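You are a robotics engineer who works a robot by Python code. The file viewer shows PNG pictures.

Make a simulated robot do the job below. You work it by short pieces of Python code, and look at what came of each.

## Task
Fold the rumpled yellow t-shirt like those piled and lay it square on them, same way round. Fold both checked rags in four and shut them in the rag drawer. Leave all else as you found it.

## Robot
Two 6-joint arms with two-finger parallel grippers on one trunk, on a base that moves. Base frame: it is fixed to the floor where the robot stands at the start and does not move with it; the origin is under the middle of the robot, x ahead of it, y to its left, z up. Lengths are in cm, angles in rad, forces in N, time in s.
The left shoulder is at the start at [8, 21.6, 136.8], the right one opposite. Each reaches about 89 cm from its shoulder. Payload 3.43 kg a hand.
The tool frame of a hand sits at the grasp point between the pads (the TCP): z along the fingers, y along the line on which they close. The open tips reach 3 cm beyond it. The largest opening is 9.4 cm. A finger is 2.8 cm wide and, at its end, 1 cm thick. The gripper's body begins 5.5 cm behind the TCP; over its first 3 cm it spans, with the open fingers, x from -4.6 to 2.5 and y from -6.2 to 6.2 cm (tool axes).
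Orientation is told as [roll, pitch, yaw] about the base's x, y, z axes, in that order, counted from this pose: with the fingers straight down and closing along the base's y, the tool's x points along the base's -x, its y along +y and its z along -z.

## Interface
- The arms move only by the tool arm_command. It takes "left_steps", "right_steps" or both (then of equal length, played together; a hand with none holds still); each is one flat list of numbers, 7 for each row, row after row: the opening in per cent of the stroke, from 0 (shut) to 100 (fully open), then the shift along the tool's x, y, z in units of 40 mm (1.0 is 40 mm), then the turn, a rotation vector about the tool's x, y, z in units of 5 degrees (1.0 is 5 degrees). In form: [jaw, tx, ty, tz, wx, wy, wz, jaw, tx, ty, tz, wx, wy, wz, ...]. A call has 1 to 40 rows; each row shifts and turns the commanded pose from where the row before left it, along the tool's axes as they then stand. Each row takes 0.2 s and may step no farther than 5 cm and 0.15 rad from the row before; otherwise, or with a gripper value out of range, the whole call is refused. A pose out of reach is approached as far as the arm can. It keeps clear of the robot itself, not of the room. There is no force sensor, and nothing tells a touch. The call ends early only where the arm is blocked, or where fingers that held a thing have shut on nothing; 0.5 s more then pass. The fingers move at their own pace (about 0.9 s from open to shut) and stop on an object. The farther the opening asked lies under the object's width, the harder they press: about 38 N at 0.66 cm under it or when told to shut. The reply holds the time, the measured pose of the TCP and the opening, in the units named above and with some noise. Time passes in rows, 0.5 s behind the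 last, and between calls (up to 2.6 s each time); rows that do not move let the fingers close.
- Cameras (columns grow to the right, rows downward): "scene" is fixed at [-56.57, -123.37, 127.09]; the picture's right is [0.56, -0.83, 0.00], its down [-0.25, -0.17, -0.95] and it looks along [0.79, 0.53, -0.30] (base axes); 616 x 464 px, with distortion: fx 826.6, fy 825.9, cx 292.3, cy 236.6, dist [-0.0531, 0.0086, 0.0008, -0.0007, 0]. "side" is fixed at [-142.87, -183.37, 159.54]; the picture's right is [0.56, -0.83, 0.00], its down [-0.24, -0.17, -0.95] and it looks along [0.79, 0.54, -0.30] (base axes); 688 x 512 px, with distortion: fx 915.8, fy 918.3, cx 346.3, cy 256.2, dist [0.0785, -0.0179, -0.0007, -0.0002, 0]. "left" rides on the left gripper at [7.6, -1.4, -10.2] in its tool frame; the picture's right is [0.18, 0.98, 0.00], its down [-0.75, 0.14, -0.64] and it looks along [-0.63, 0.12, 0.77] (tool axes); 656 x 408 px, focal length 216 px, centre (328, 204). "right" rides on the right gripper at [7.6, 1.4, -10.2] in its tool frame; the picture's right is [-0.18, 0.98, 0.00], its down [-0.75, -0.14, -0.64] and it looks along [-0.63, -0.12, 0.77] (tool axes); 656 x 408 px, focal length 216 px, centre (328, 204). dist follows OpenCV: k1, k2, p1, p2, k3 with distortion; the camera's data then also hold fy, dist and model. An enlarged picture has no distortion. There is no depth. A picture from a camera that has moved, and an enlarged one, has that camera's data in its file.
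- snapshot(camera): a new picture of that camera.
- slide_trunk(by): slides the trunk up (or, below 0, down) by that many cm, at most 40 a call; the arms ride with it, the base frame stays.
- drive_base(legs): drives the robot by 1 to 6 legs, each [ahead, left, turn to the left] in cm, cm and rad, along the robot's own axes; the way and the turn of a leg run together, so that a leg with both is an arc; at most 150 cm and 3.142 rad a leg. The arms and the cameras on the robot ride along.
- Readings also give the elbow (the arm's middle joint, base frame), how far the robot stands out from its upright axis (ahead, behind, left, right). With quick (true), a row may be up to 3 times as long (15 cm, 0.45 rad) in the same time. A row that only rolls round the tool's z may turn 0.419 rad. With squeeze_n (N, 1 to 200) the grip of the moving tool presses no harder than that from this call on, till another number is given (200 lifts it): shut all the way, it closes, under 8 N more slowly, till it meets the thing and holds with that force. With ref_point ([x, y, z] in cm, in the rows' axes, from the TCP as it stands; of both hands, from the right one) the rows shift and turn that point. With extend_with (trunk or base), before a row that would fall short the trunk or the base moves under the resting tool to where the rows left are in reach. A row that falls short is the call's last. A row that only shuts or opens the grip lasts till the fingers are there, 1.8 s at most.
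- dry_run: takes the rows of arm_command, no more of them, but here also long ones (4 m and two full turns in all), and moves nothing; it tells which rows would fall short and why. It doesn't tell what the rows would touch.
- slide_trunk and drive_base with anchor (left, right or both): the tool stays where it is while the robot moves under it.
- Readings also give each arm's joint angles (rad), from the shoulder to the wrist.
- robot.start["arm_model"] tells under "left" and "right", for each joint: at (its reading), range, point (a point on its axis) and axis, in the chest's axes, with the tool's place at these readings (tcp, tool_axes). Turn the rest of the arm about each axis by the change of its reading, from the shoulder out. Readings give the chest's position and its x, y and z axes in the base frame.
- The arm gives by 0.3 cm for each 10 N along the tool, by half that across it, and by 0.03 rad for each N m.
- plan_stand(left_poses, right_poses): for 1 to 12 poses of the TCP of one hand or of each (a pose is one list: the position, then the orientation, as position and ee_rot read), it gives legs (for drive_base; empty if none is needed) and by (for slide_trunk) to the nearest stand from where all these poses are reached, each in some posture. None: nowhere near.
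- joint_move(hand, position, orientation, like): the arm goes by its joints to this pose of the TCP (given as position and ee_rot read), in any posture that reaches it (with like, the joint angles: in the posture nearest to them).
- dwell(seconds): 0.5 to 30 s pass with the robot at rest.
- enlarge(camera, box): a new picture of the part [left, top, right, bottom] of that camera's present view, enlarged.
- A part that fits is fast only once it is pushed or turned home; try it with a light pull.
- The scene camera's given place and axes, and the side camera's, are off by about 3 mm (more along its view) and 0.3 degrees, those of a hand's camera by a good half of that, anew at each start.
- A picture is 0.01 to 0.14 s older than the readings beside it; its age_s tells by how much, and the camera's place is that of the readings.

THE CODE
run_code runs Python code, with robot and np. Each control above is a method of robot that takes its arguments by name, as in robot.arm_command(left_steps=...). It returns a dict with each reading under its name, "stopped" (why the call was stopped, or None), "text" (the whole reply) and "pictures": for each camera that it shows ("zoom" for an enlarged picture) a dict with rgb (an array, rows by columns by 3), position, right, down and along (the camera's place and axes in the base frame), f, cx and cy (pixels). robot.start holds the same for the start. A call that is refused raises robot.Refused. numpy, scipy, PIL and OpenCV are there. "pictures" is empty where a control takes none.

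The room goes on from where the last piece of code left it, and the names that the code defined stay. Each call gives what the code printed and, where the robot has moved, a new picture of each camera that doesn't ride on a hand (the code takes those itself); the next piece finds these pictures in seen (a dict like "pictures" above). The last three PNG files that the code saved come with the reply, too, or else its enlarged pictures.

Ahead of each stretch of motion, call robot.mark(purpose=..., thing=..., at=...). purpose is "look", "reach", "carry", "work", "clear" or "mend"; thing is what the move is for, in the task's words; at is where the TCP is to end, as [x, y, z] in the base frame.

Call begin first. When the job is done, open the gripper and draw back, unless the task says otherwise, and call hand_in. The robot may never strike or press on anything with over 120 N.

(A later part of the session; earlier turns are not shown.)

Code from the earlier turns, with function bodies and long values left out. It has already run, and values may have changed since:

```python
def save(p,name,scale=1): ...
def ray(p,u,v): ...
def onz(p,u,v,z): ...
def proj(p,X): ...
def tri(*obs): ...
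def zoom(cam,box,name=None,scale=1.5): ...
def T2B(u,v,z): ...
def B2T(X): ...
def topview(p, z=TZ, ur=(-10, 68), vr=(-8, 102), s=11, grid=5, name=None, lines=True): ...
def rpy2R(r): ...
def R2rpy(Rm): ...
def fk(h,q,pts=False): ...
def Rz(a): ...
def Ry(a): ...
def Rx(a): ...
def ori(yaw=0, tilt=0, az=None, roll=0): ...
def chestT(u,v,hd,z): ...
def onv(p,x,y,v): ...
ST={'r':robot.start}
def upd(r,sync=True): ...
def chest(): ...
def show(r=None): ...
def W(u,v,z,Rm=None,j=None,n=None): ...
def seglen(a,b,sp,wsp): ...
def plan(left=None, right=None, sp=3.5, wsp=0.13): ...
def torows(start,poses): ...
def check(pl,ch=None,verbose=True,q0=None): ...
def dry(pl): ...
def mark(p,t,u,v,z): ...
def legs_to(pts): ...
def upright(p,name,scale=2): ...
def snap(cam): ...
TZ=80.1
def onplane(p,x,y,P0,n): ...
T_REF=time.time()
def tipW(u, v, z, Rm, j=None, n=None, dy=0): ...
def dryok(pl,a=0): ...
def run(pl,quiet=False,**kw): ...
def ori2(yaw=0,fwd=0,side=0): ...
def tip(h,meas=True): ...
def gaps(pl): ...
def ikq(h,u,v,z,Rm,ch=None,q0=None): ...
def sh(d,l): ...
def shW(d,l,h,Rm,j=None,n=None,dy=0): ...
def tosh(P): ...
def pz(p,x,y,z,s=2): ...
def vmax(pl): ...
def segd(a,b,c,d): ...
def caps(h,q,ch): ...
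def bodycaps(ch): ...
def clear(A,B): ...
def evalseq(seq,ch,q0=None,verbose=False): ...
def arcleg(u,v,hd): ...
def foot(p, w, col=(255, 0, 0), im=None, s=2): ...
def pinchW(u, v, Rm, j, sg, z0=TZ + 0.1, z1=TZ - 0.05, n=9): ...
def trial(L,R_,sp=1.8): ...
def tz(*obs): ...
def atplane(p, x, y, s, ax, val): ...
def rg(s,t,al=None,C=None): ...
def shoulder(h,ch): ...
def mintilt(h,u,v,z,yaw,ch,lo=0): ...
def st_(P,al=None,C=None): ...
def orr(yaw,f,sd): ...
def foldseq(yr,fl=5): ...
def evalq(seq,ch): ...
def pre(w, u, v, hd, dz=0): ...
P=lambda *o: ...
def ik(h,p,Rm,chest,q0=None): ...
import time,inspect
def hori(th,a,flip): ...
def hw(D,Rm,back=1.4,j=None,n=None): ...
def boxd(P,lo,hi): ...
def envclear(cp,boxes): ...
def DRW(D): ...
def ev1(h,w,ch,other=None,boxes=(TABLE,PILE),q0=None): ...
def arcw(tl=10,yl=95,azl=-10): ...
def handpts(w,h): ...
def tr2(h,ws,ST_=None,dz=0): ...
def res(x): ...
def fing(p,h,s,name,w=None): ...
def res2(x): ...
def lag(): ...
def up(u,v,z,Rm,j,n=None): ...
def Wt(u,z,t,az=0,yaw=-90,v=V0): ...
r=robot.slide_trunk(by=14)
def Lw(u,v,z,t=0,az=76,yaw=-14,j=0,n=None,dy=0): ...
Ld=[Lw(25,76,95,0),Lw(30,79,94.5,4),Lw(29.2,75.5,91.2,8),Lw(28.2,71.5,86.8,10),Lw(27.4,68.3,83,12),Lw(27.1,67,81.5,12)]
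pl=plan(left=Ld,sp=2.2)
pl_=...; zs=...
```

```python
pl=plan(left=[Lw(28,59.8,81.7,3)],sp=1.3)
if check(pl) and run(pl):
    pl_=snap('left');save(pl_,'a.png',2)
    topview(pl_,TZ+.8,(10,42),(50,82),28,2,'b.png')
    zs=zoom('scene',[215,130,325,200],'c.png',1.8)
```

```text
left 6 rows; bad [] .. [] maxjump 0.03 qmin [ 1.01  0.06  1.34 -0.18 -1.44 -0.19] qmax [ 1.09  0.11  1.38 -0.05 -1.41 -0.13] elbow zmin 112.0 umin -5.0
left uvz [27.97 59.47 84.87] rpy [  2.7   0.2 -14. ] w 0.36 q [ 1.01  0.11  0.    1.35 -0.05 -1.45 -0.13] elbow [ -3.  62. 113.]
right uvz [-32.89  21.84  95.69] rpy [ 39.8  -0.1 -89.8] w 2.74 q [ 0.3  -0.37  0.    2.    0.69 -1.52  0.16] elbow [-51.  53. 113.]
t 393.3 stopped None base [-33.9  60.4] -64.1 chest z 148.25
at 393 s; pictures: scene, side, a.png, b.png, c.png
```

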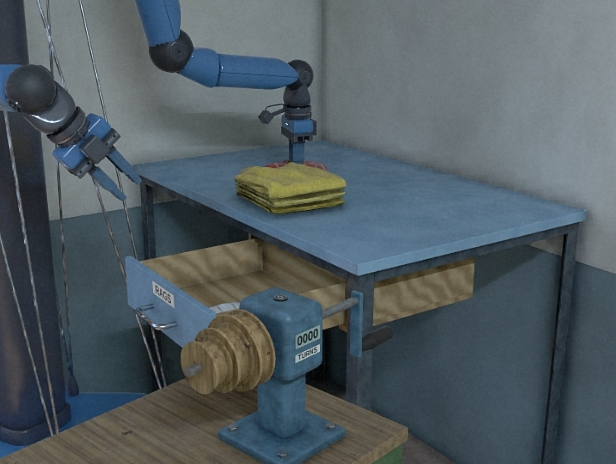

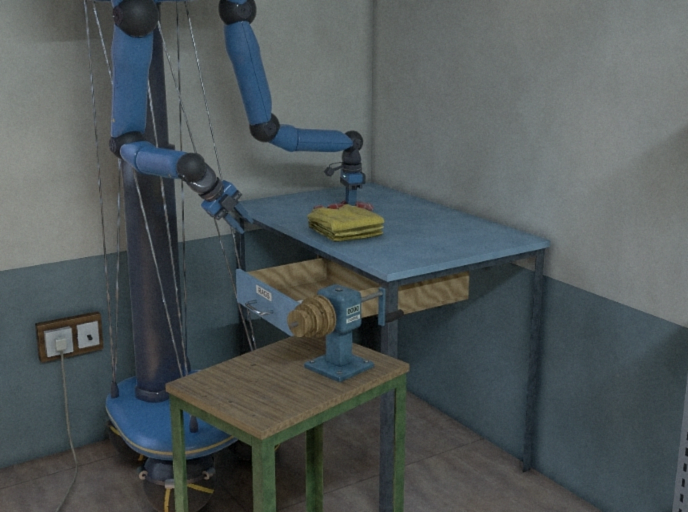

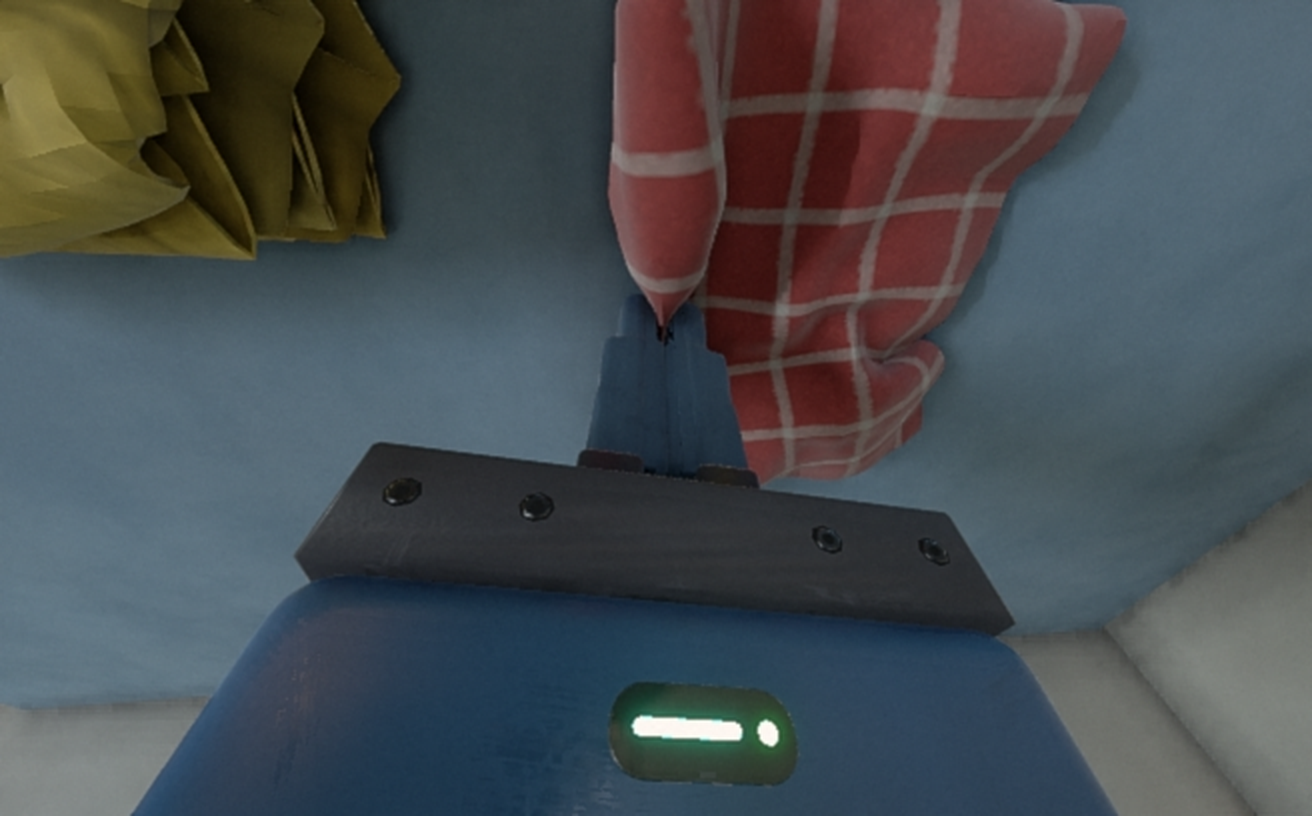

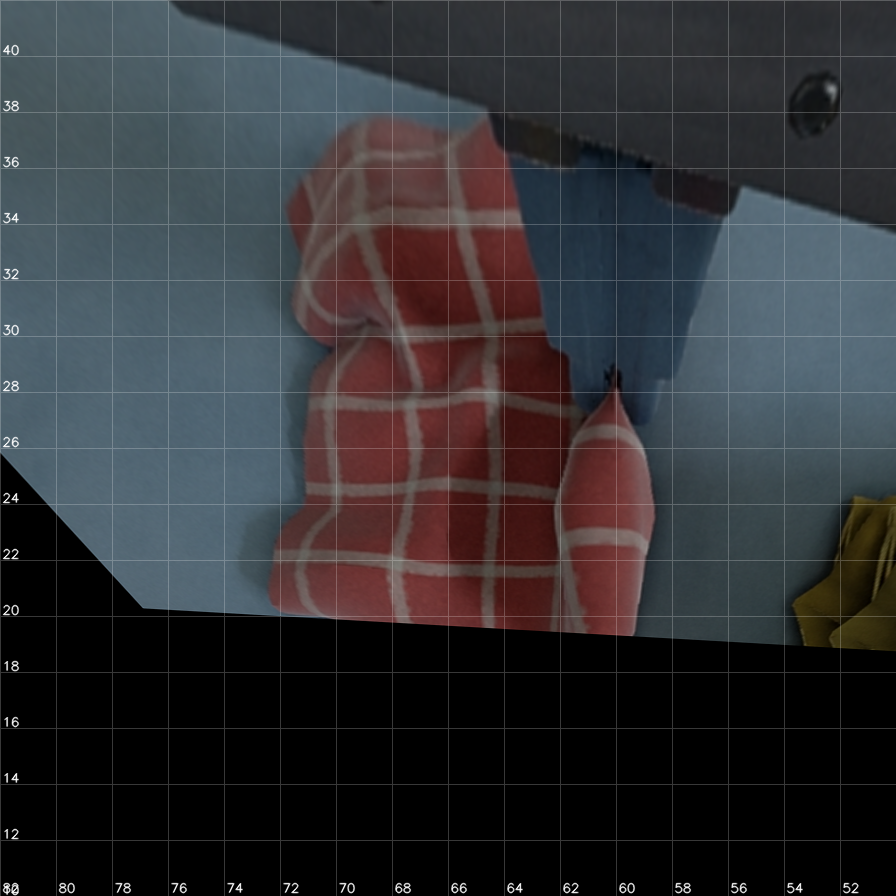

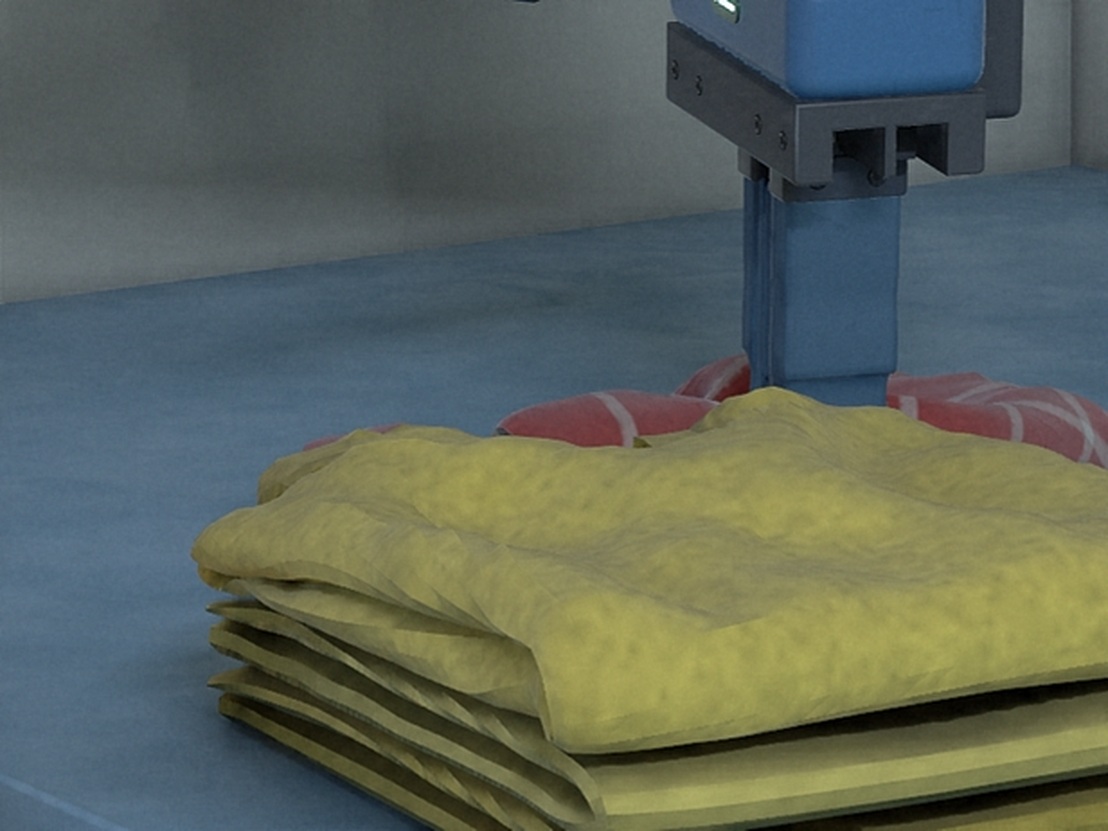

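```python
Lr=[Lw(28,59.95,81.7,3,j=22,n=3,dy=22*.047),dict(p=None,R=None,j=None,n=1),Lw(27.8,59.0,81.7,3,j=22,n=1,dy=22*.047),Lw(27.6,58.3,85.5,2,j=26,n=2),tipW(20,66,86,ori(-98,0,0),j=58)]
mark('mend','red checked rag',20,66,83)
pl=plan(left=Lr,sp=2.6,wsp=.148)
if check(pl) and run(pl):
    pl_=snap('left');save(pl_,'a.png',2)
    topview(pl_,TZ+.6,(10,42),(50,82),28,2,'b.png')
    zl=zoom('left',[240,0,560,220],'c.png',2)
```

```text
left 17 rows; bad [] .. [] maxjump 0.17 qmin [ 0.96 -0.13  1.35 -0.05 -1.61 -1.82] qmax [ 1.22  0.11  1.74 -0.   -1.44 -0.08] elbow zmin 112.0 umin -12.0
left uvz [20.02 65.94 89.18] rpy [ -0.2  -0.2 -98.3] w 5.46 q [ 1.22 -0.13  0.    1.74  0.   -1.62 -1.82] elbow [-12.  63. 112.]
right uvz [-32.89  21.84  95.68] rpy [ 39.8  -0.1 -89.8] w 2.74 q [ 0.3  -0.37  0.    2.    0.69 -1.52  0.16] elbow [-51.  53. 113.]
t 397.3 stopped None base [-33.9  60.4] -64.1 chest z 148.25
at 397 s; pictures: scene, side, a.png, b.png, c.png
```

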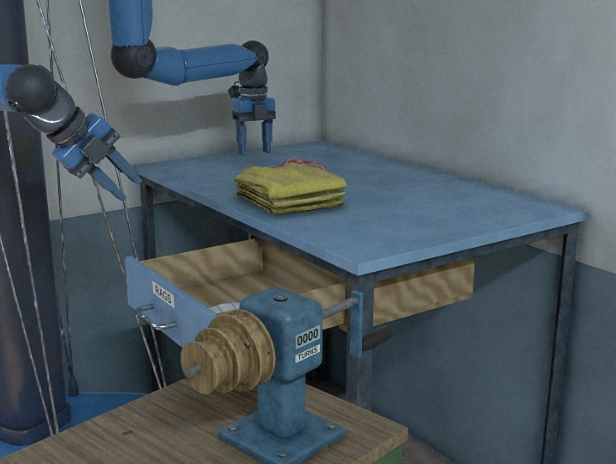

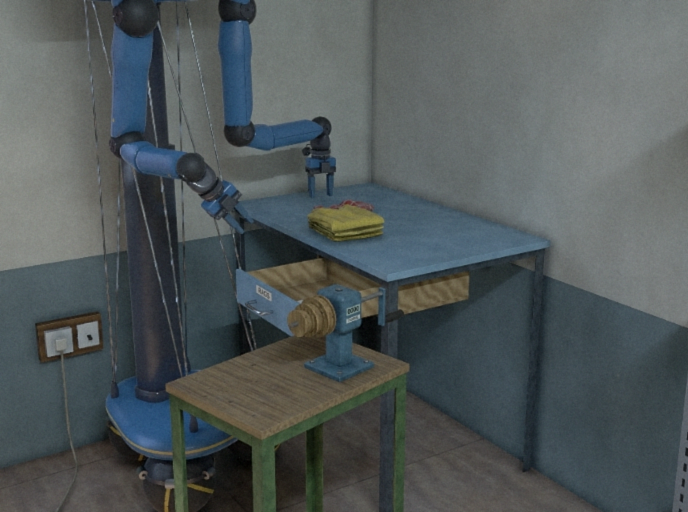

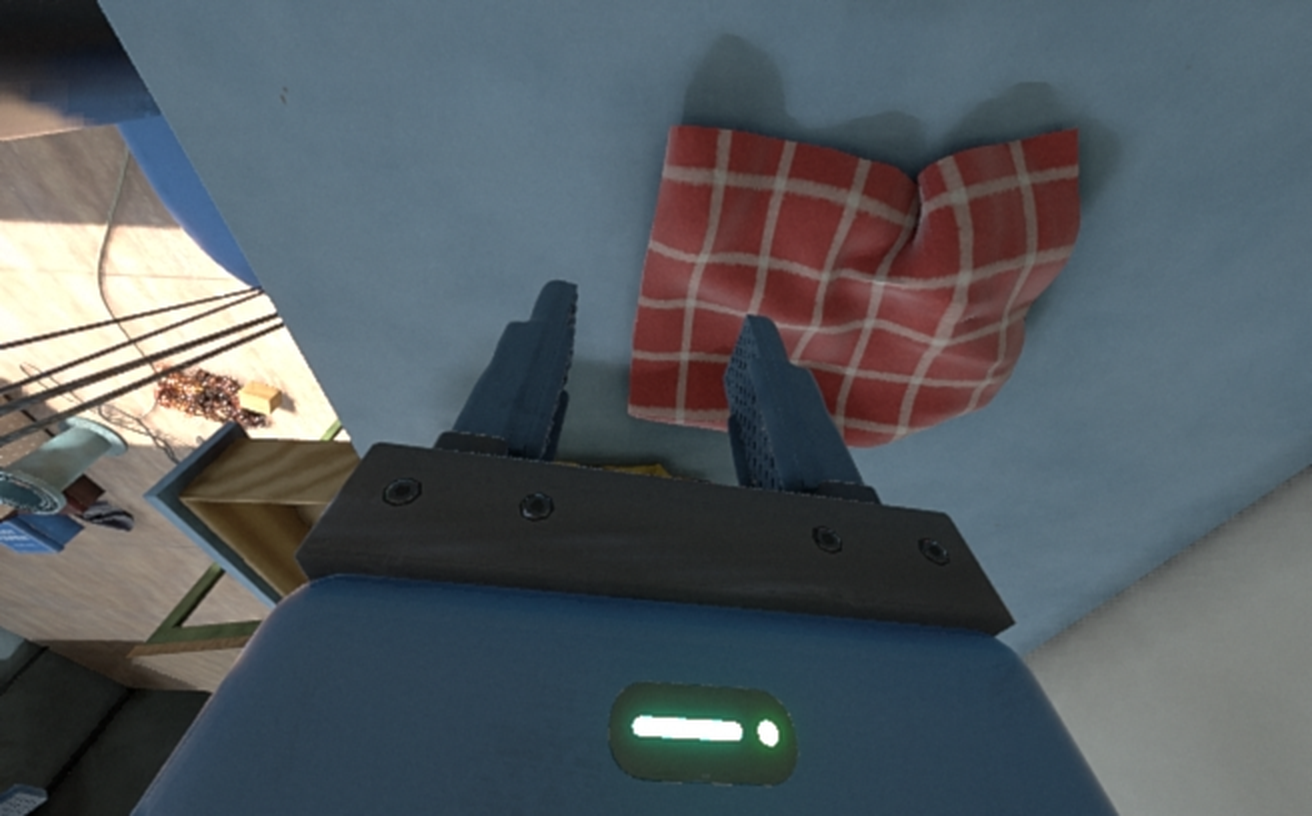

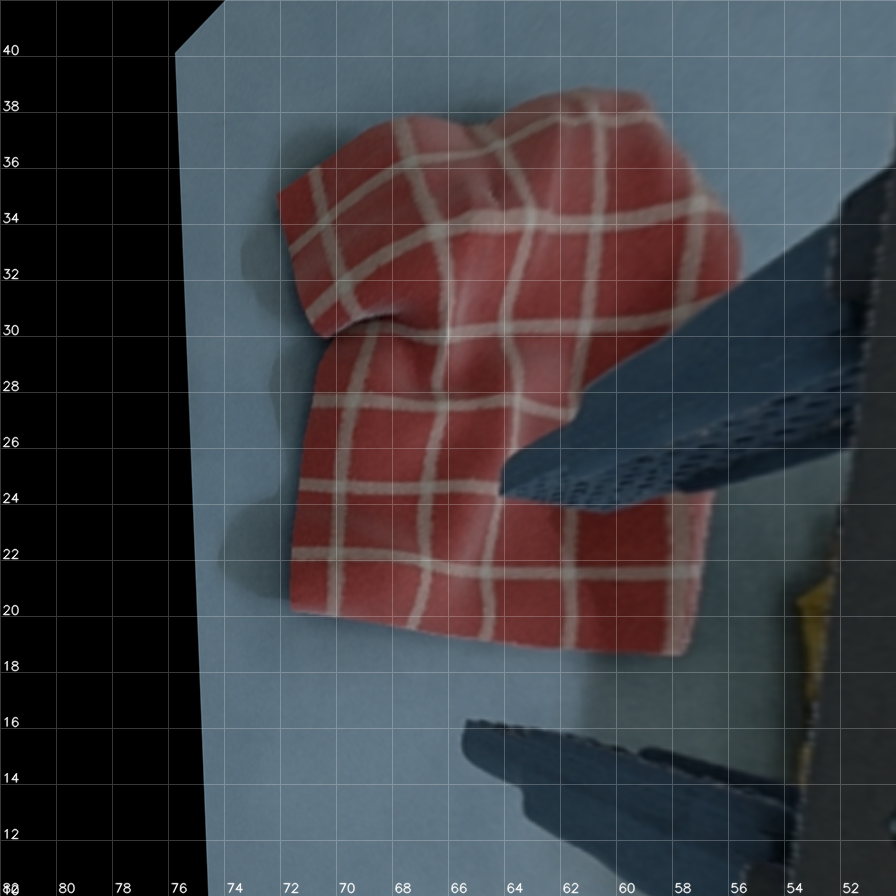

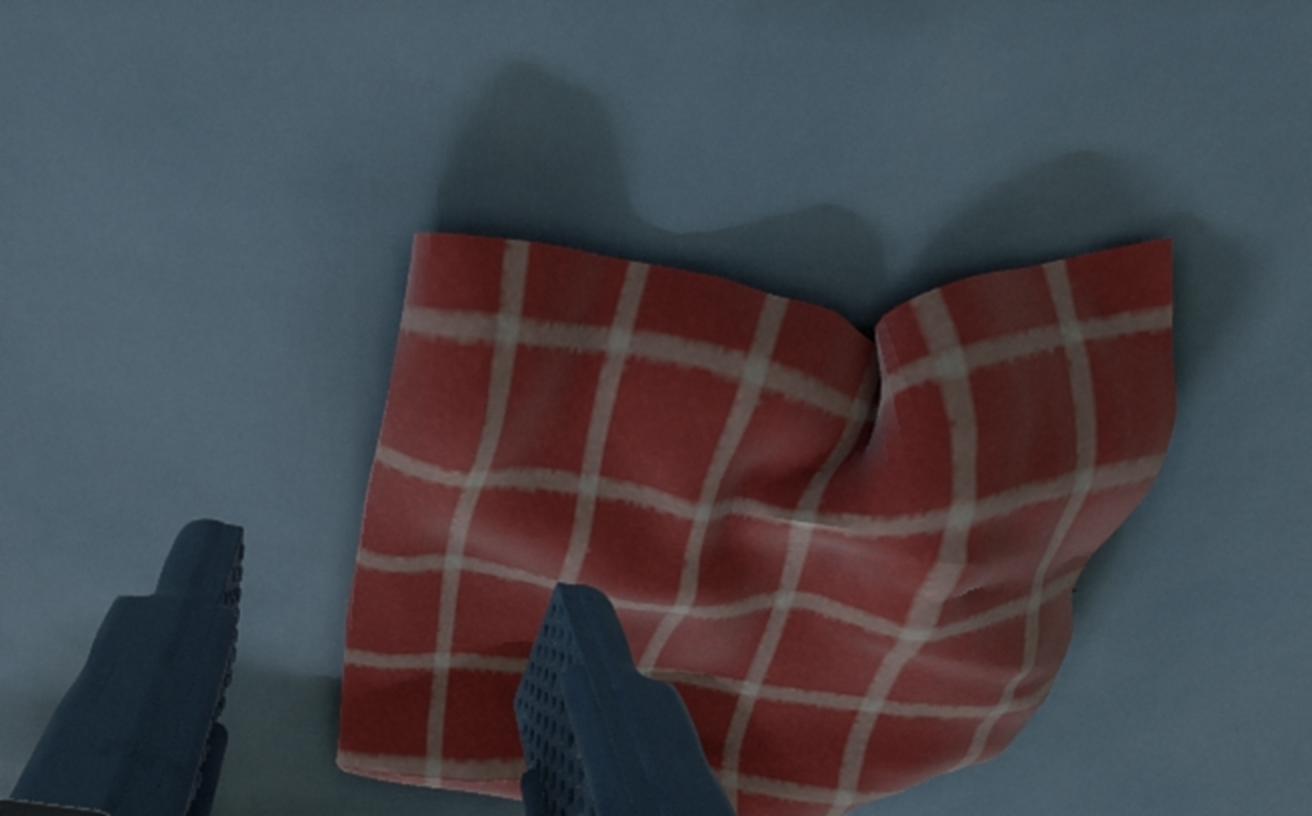

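```python
Rp=ori(-97,6,173);JP=63
n_=np.array([np.cos(np.radians(-7)),np.sin(np.radians(-7))]);E_=np.array([19.35,65.0]);c_=E_+n_*(4.6-JP*.047)
w0=tipW(c_[0],c_[1],TZ+.27,Rp,j=JP,n=3);Fi=B2T(w0['p']+Rp@np.array([0,JP*.047,3]));Fo=B2T(w0['p']+Rp@np.array([0,-JP*.047,3]));print(Fi.round(2),Fo.round(2))
wm=tipW(Fi[0],Fi[1],TZ+.22,Rp,j=28,n=6,dy=28*.047)
w1=tipW(Fi[0],Fi[1],TZ+.08,Rp,j=0,n=6,dy=.4)
pl=plan(left=[tipW(c_[0],c_[1],TZ+2.8,Rp,j=JP),w0,dict(p=None,R=None,j=None,n=1),wm,w1,dict(p=None,R=None,j=0,n=2)],sp=2.5)
if check(pl) and run(pl):
    zl=zoom('left',[200,0,460,220],'a.png',2)
    Fc=tip('left')
    run(plan(left=[tipW(Fc[0]+.5,Fc[1],TZ+3,ori(-97,2,173),j=0,n=2),tipW(Fc[0]+2.5,Fc[1]-.3,TZ+9,ori(-97,3,-7),j=0)],sp=2))
    pl_=snap('left');save(pl_,'b.png',2)
    zs=zoom('scene',[230,115,330,185],'c.png',1.8)
```

```text
[23.9  64.44 80.06] [18.05 65.16 80.68]
left 20 rows; bad [] .. [] maxjump 0.11 qmin [ 1.16 -0.08  1.35 -0.02 -1.61 -1.78] qmax [ 1.19  0.06  1.64 -0.01 -1.51 -1.73] elbow zmin 112.0 umin -10.0
left uvz [23.88 64.32 83.42] rpy [ -5.9  -0.3 -97.3] w 0.0 q [ 1.16  0.06  0.    1.35 -0.01 -1.52 -1.74] elbow [ -5.  63. 112.]
right uvz [-32.92  21.83  95.68] rpy [ 39.9  -0.1 -89.8] w 2.74 q [ 0.3  -0.37  0.    2.    0.69 -1.52  0.16] elbow [-51.  53. 113.]
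t 401.3 stopped None base [-33.9  60.4] -64.1 chest z 148.25
left uvz [26.   64.   92.27] rpy [  2.8  -0.3 -97.3] w 0.0 q [ 1.16  0.    0.    1.71  0.01 -1.66 -1.74] elbow [ -7.  63. 112.]
right uvz [-32.88  21.84  95.69] rpy [ 39.8  -0.1 -89.8] w 2.74 q [ 0.3  -0.37  0.    2.    0.69 -1.52  0.16] elbow [-51.  53. 113.]
t 403.0 stopped None base [-33.9  60.4] -64.1 chest z 148.25
at 403 s; pictures: scene, side, a.png, b.png, c.png
```

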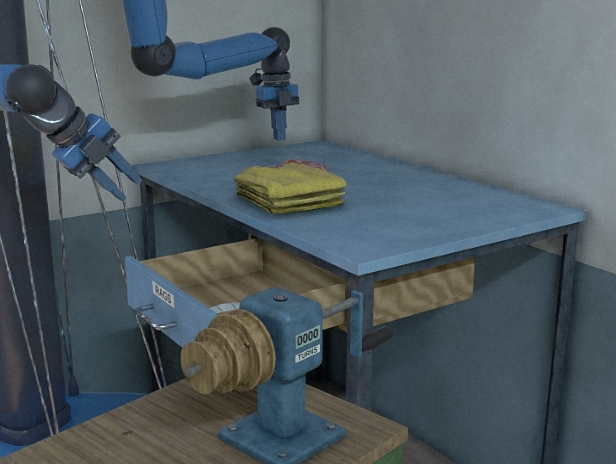

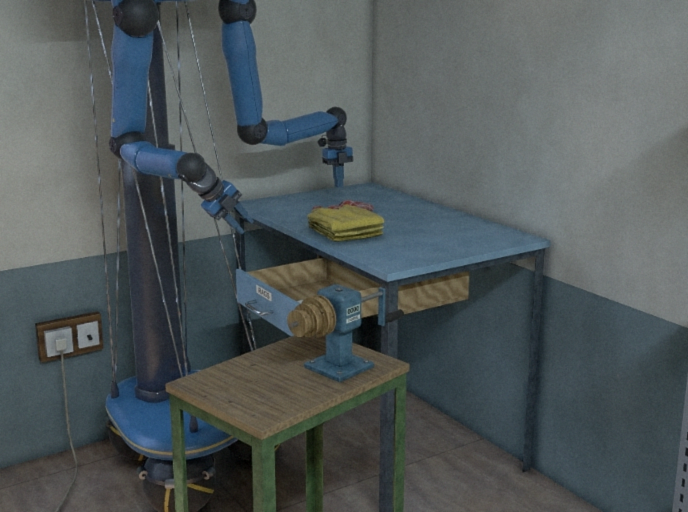

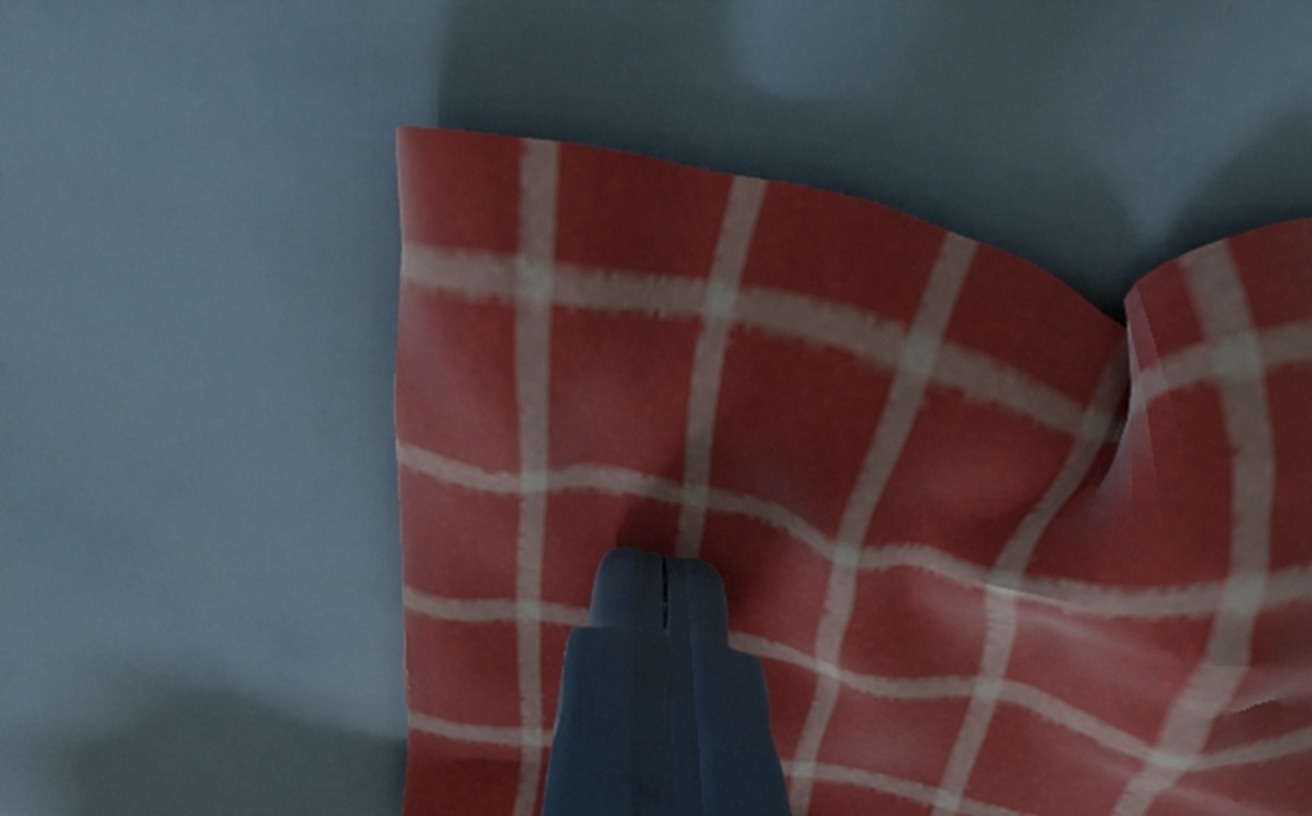

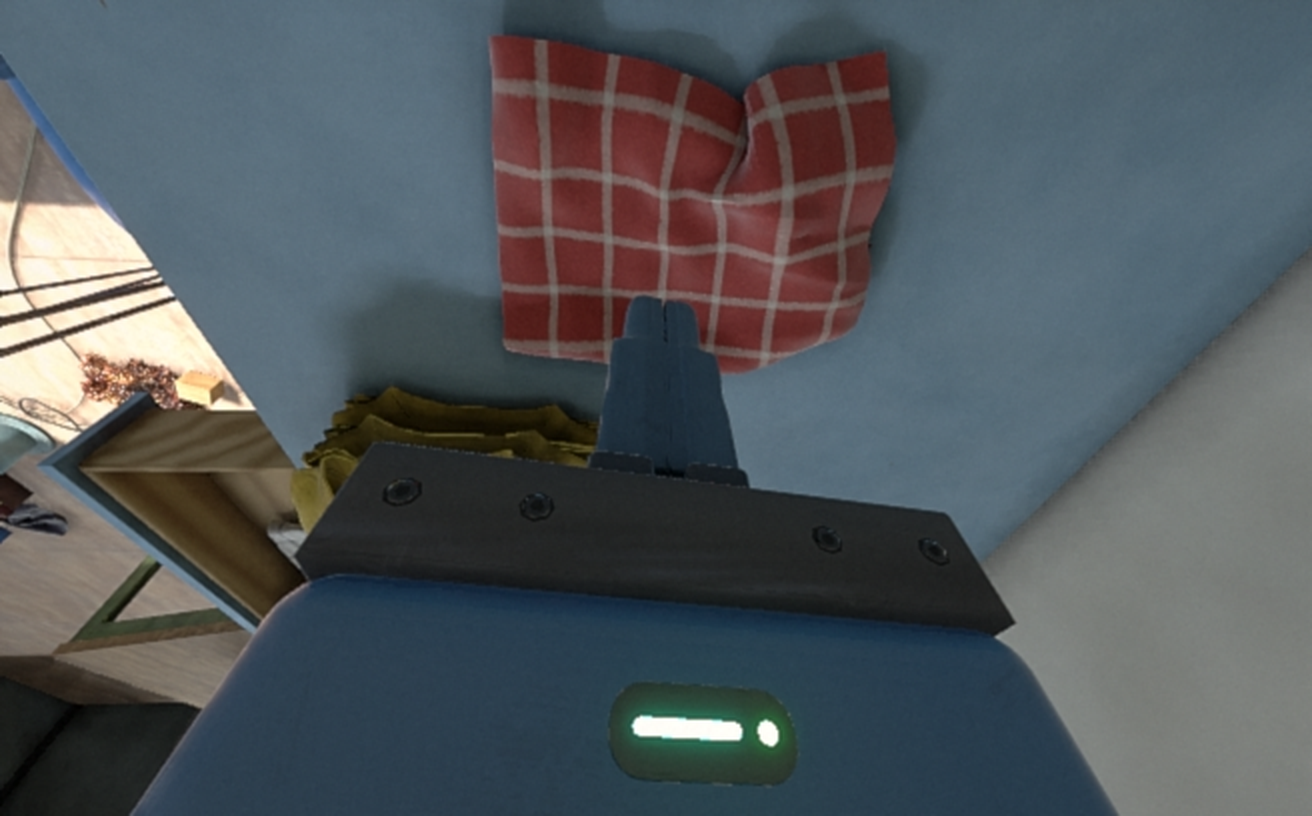

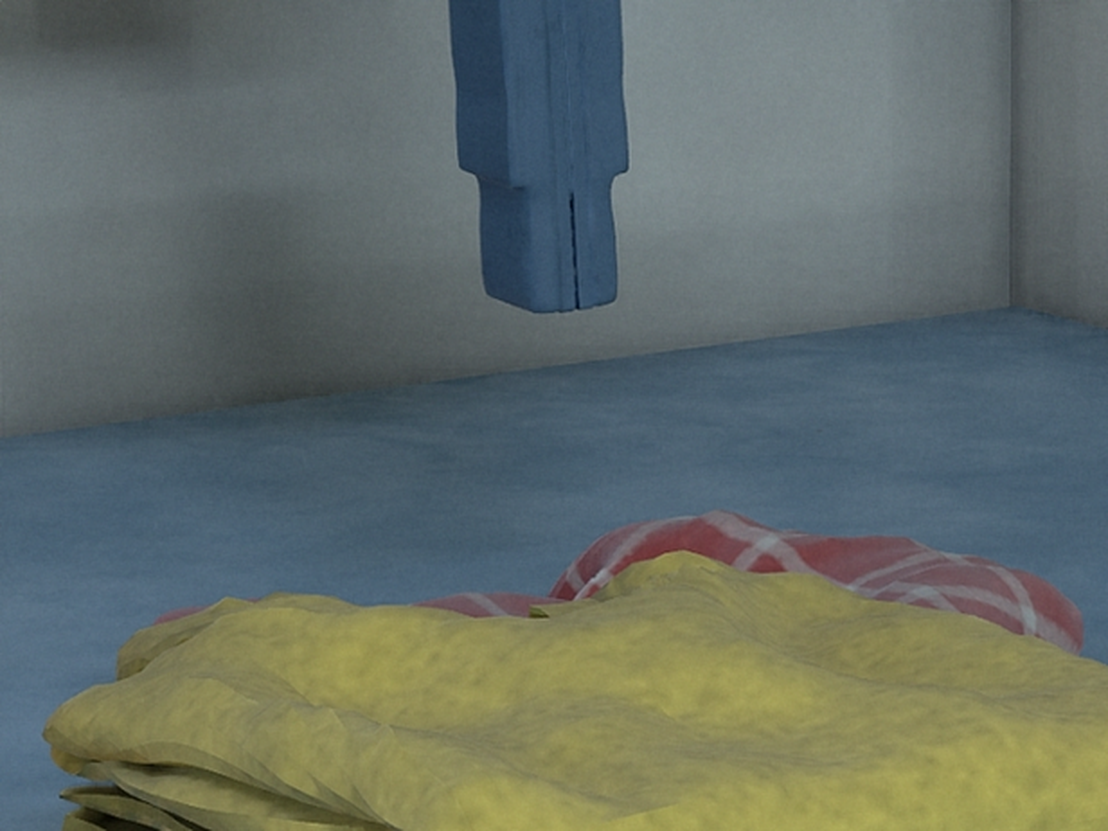

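```python
print([pz(pl_,x,y,TZ+1.0) for x,y in[(491,38),(497,165),(500,228),(504,345)]])
Rp=ori(-97,6,-7);JP=63
ea=pz(pl_,497,165,TZ+1.)[:2];eb=pz(pl_,500,228,TZ+1.)[:2]
E_=ea+(eb-ea)*(65.0-ea[1])/(eb[1]-ea[1]);print(E_);c_=E_+n_*(4.6-JP*.047)
w0=tipW(c_[0],c_[1],TZ+.27,Rp,j=JP,n=3);Fi=B2T(w0['p']+Rp@np.array([0,JP*.047,3]));Fo=B2T(w0['p']+Rp@np.array([0,-JP*.047,3]));print(Fi.round(2),Fo.round(2))
assert Fo[2]<Fi[2] and abs(E_[0]-19.4)<1
wm=tipW(Fi[0],Fi[1],TZ+.22,Rp,j=28,n=6,dy=28*.047)
w1=tipW(Fi[0],Fi[1],TZ+.08,Rp,j=0,n=6,dy=.4)
pl=plan(left=[tipW(c_[0]+1,c_[1],TZ+6,Rp,j=JP,n=3),tipW(c_[0],c_[1],TZ+2.8,Rp,j=JP,n=2),w0,dict(p=None,R=None,j=None,n=1),wm,w1,dict(p=None,R=None,j=0,n=2)],sp=2.5)
if check(pl) and run(pl):
    zl=zoom('left',[200,0,460,220],'a.png',2)
    if ST['r']['left_width']>.2:
        Fc=tip('left')
        run(plan(left=[tipW(Fc[0]+.5,Fc[1],TZ+3,ori(-97,4,-7),j=0,n=2),tipW(Fc[0]+2.5,Fc[1]-.3,TZ+9,ori(-97,3,-7),j=0)],sp=2))
        pl_=snap('left');save(pl_,'b.png',2)
        zs=zoom('scene',[230,115,330,185],'c.png',1.8)
```

```text
[array([19.9, 71.6, 81.1]), array([19.4, 67.4, 81.1]), array([19. , 64.7, 81.1]), array([18.1, 58.2, 81.1])]
[19.04444444 65.        ]
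[23.59 64.44 80.68] [17.75 65.16 80.06]
left 23 rows; bad [] .. [] maxjump 0.06 qmin [ 1.17 -0.17  1.51  0.01 -1.61 -1.78] qmax [ 1.2  -0.05  1.76  0.02 -1.32 -1.74] elbow zmin 112.0 umin -13.0
left off cmd by [ 0.04 -0.12  0.31]
left uvz [22.93 64.41 83.43] rpy [  5.7  -0.2 -97.3] w 0.78 q [ 1.18 -0.08  0.    1.51  0.02 -1.34 -1.77] elbow [-10.  63. 112.]
right uvz [-32.93  21.83  95.68] rpy [ 39.9  -0.1 -89.8] w 2.74 q [ 0.3  -0.37  0.    2.    0.69 -1.52  0.16] elbow [-51.  53. 113.]
t 407.9 stopped None base [-33.9  60.4] -64.1 chest z 148.25
left uvz [25.72 64.02 92.24] rpy [  2.8  -0.3 -97.1] w 0.68 q [ 1.16 -0.    0.    1.72  0.01 -1.66 -1.74] elbow [ -7.  63. 112.]
right uvz [-32.88  21.83  95.69] rpy [ 39.8  -0.1 -89.8] w 2.74 q [ 0.3  -0.37  0.    2.    0.69 -1.52  0.16] elbow [-51.  53. 113.]
t 409.4 stopped None base [-33.9  60.4] -64.1 chest z 148.25
at 410 s; pictures: scene, side, a.png, b.png, c.png
```

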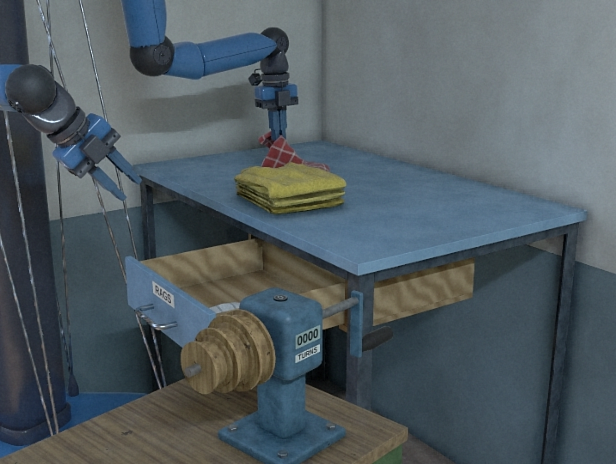

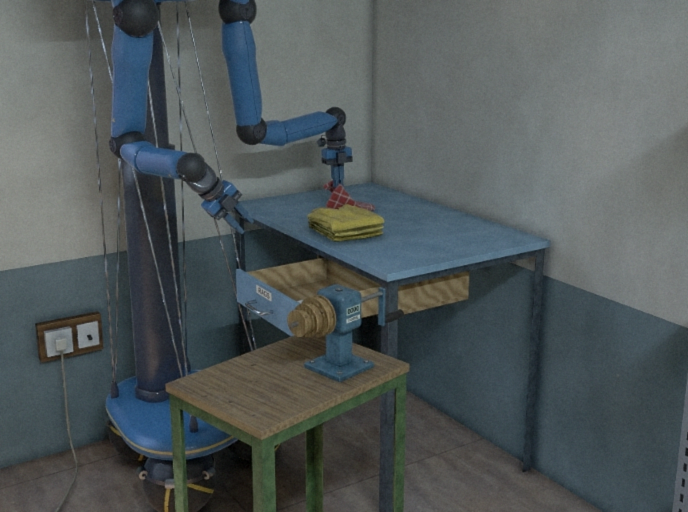

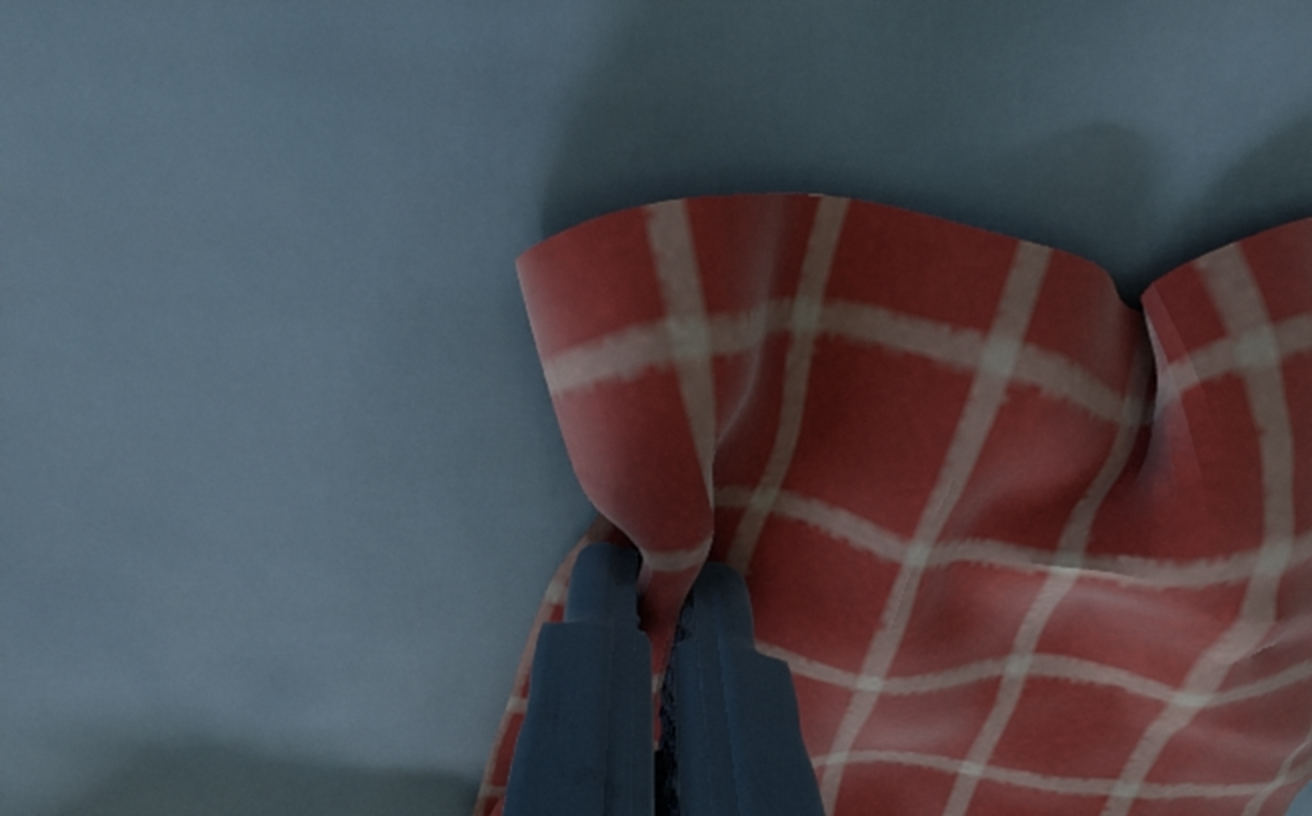

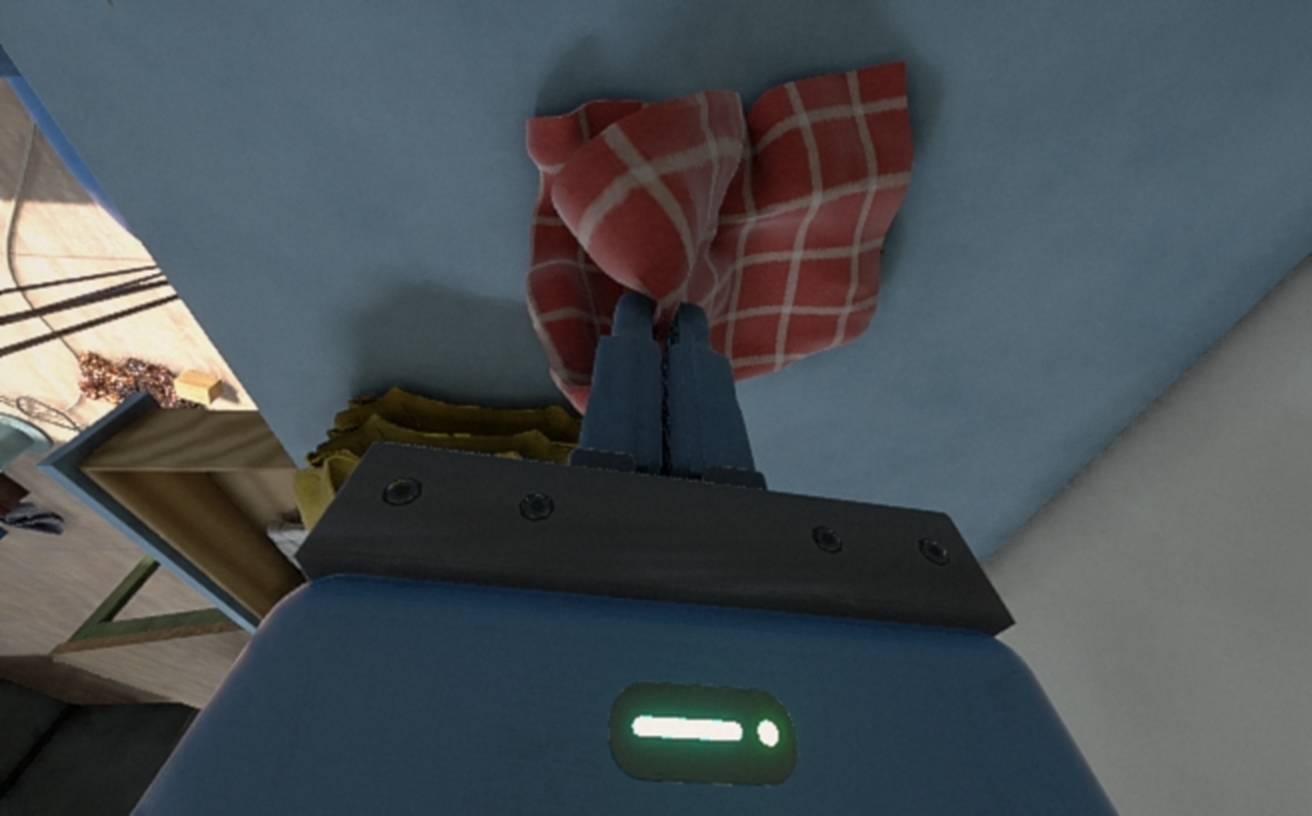

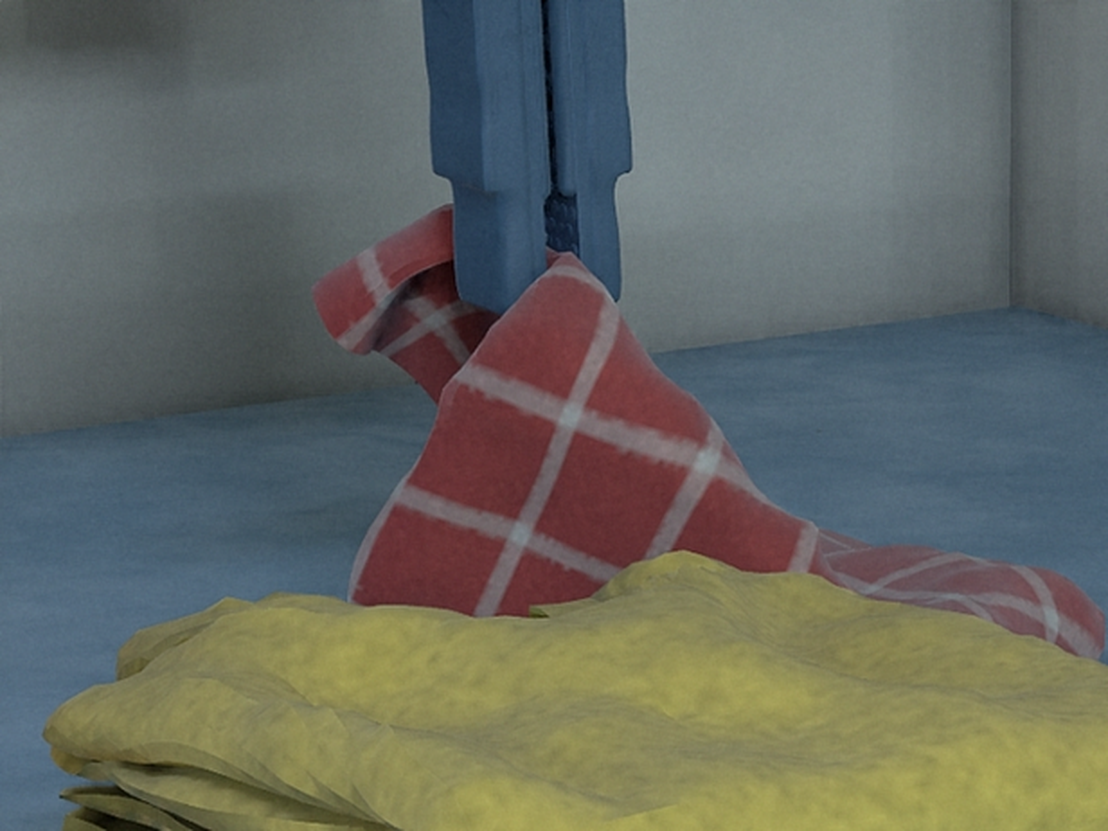

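```python
zl=zoom('left',[240,20,470,220],'a.png',2)
topview(pl_,TZ+.5,(10,42),(50,82),28,2,'b.png')
zd=zoom('side',[315,170,375,215],'c.png',1.6)
print((time.time()-T_REF)/60)
```

```text
141.9357436577479
at 410 s; pictures: a.png, b.png, c.png
```

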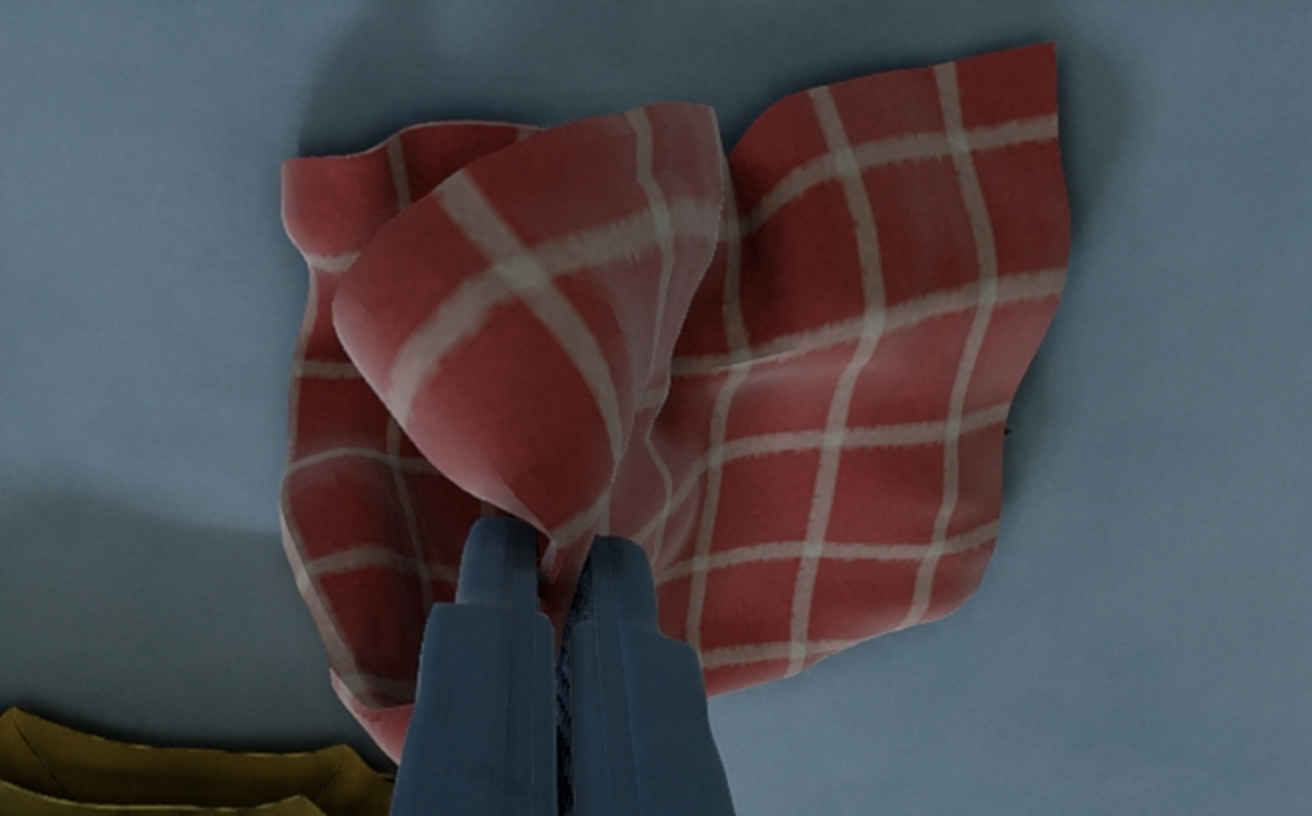

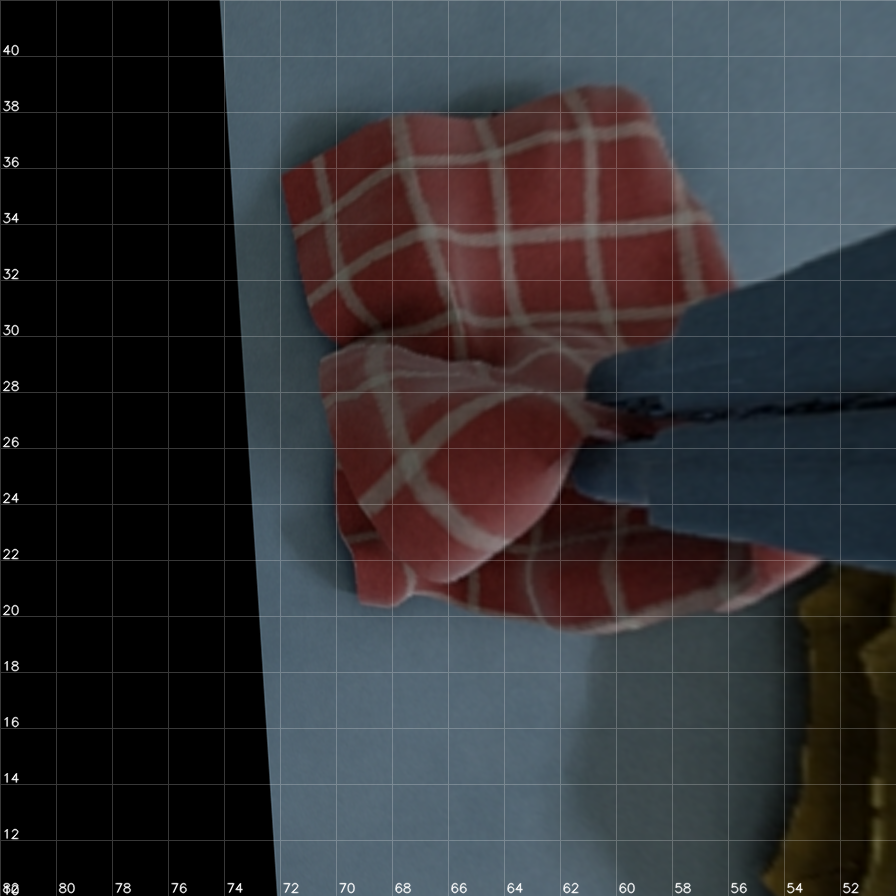

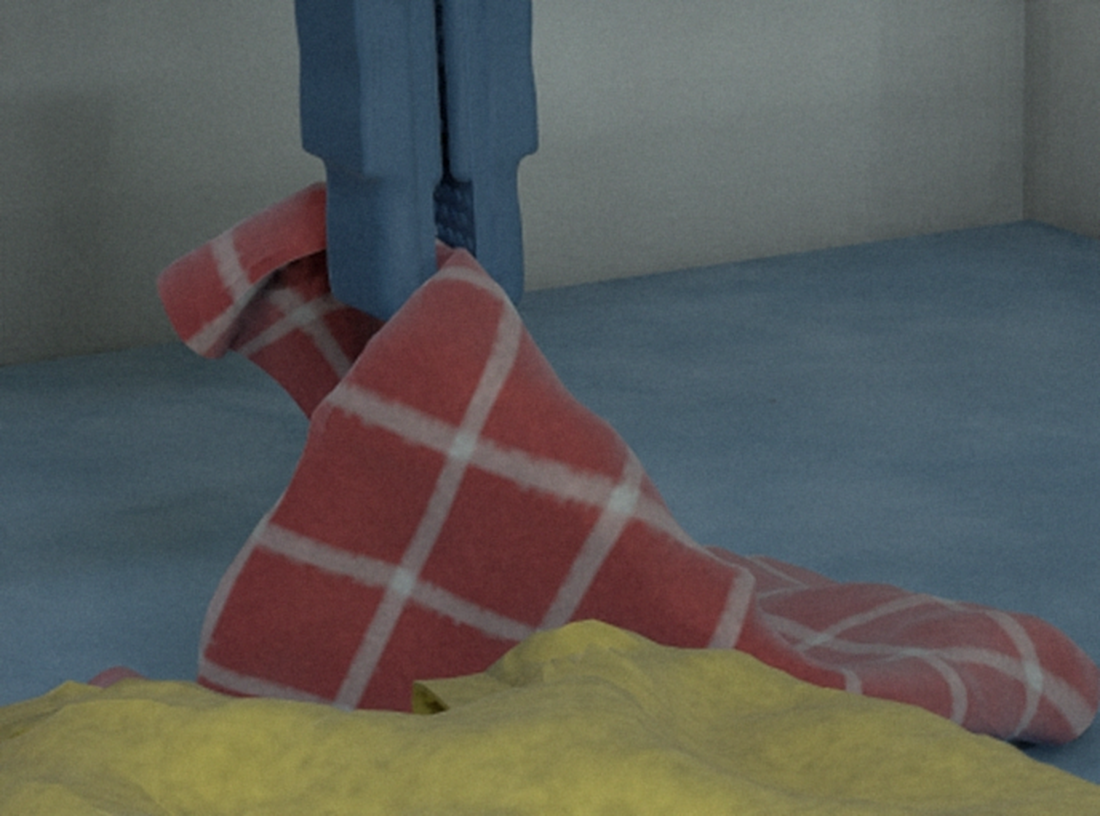

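```python
Rp=ori(-97,5.5,-7)
pl=plan(left=[tipW(22.8,64.6,85,ori(-97,8,-7),j=0),tipW(20.8,65,81.5,ori(-97,10,-7),j=0),dict(p=None,R=None,j=22,n=3),tipW(20.6,65,84,Rp,j=30,n=2),tipW(20.9,64.6,84.2,Rp,j=62,n=2)],sp=2)
if check(pl) and run(pl):
    pl_=snap('left');save(pl_,'a.png',2)
    topview(pl_,TZ+.8,(10,42),(50,82),28,2,'b.png')
```

```text
left 13 rows; bad [] .. [] maxjump 0.08 qmin [ 1.17 -0.2   1.65  0.01 -1.58 -1.8 ] qmax [ 1.22 -0.06  1.72  0.04 -1.28 -1.74] elbow zmin 112.0 umin -14.0
left uvz [20.74 64.54 87.31] rpy [  5.4  -0.4 -97.5] w 5.88 q [ 1.19 -0.16  0.    1.71  0.03 -1.47 -1.78] elbow [-13.  63. 112.]
right uvz [-32.89  21.84  95.68] rpy [ 39.8  -0.1 -89.8] w 2.74 q [ 0.3  -0.37  0.    2.    0.69 -1.52  0.16] elbow [-51.  53. 113.]
t 412.8 stopped None base [-33.9  60.4] -64.1 chest z 148.25
at 413 s; pictures: scene, side, a.png, b.png
```

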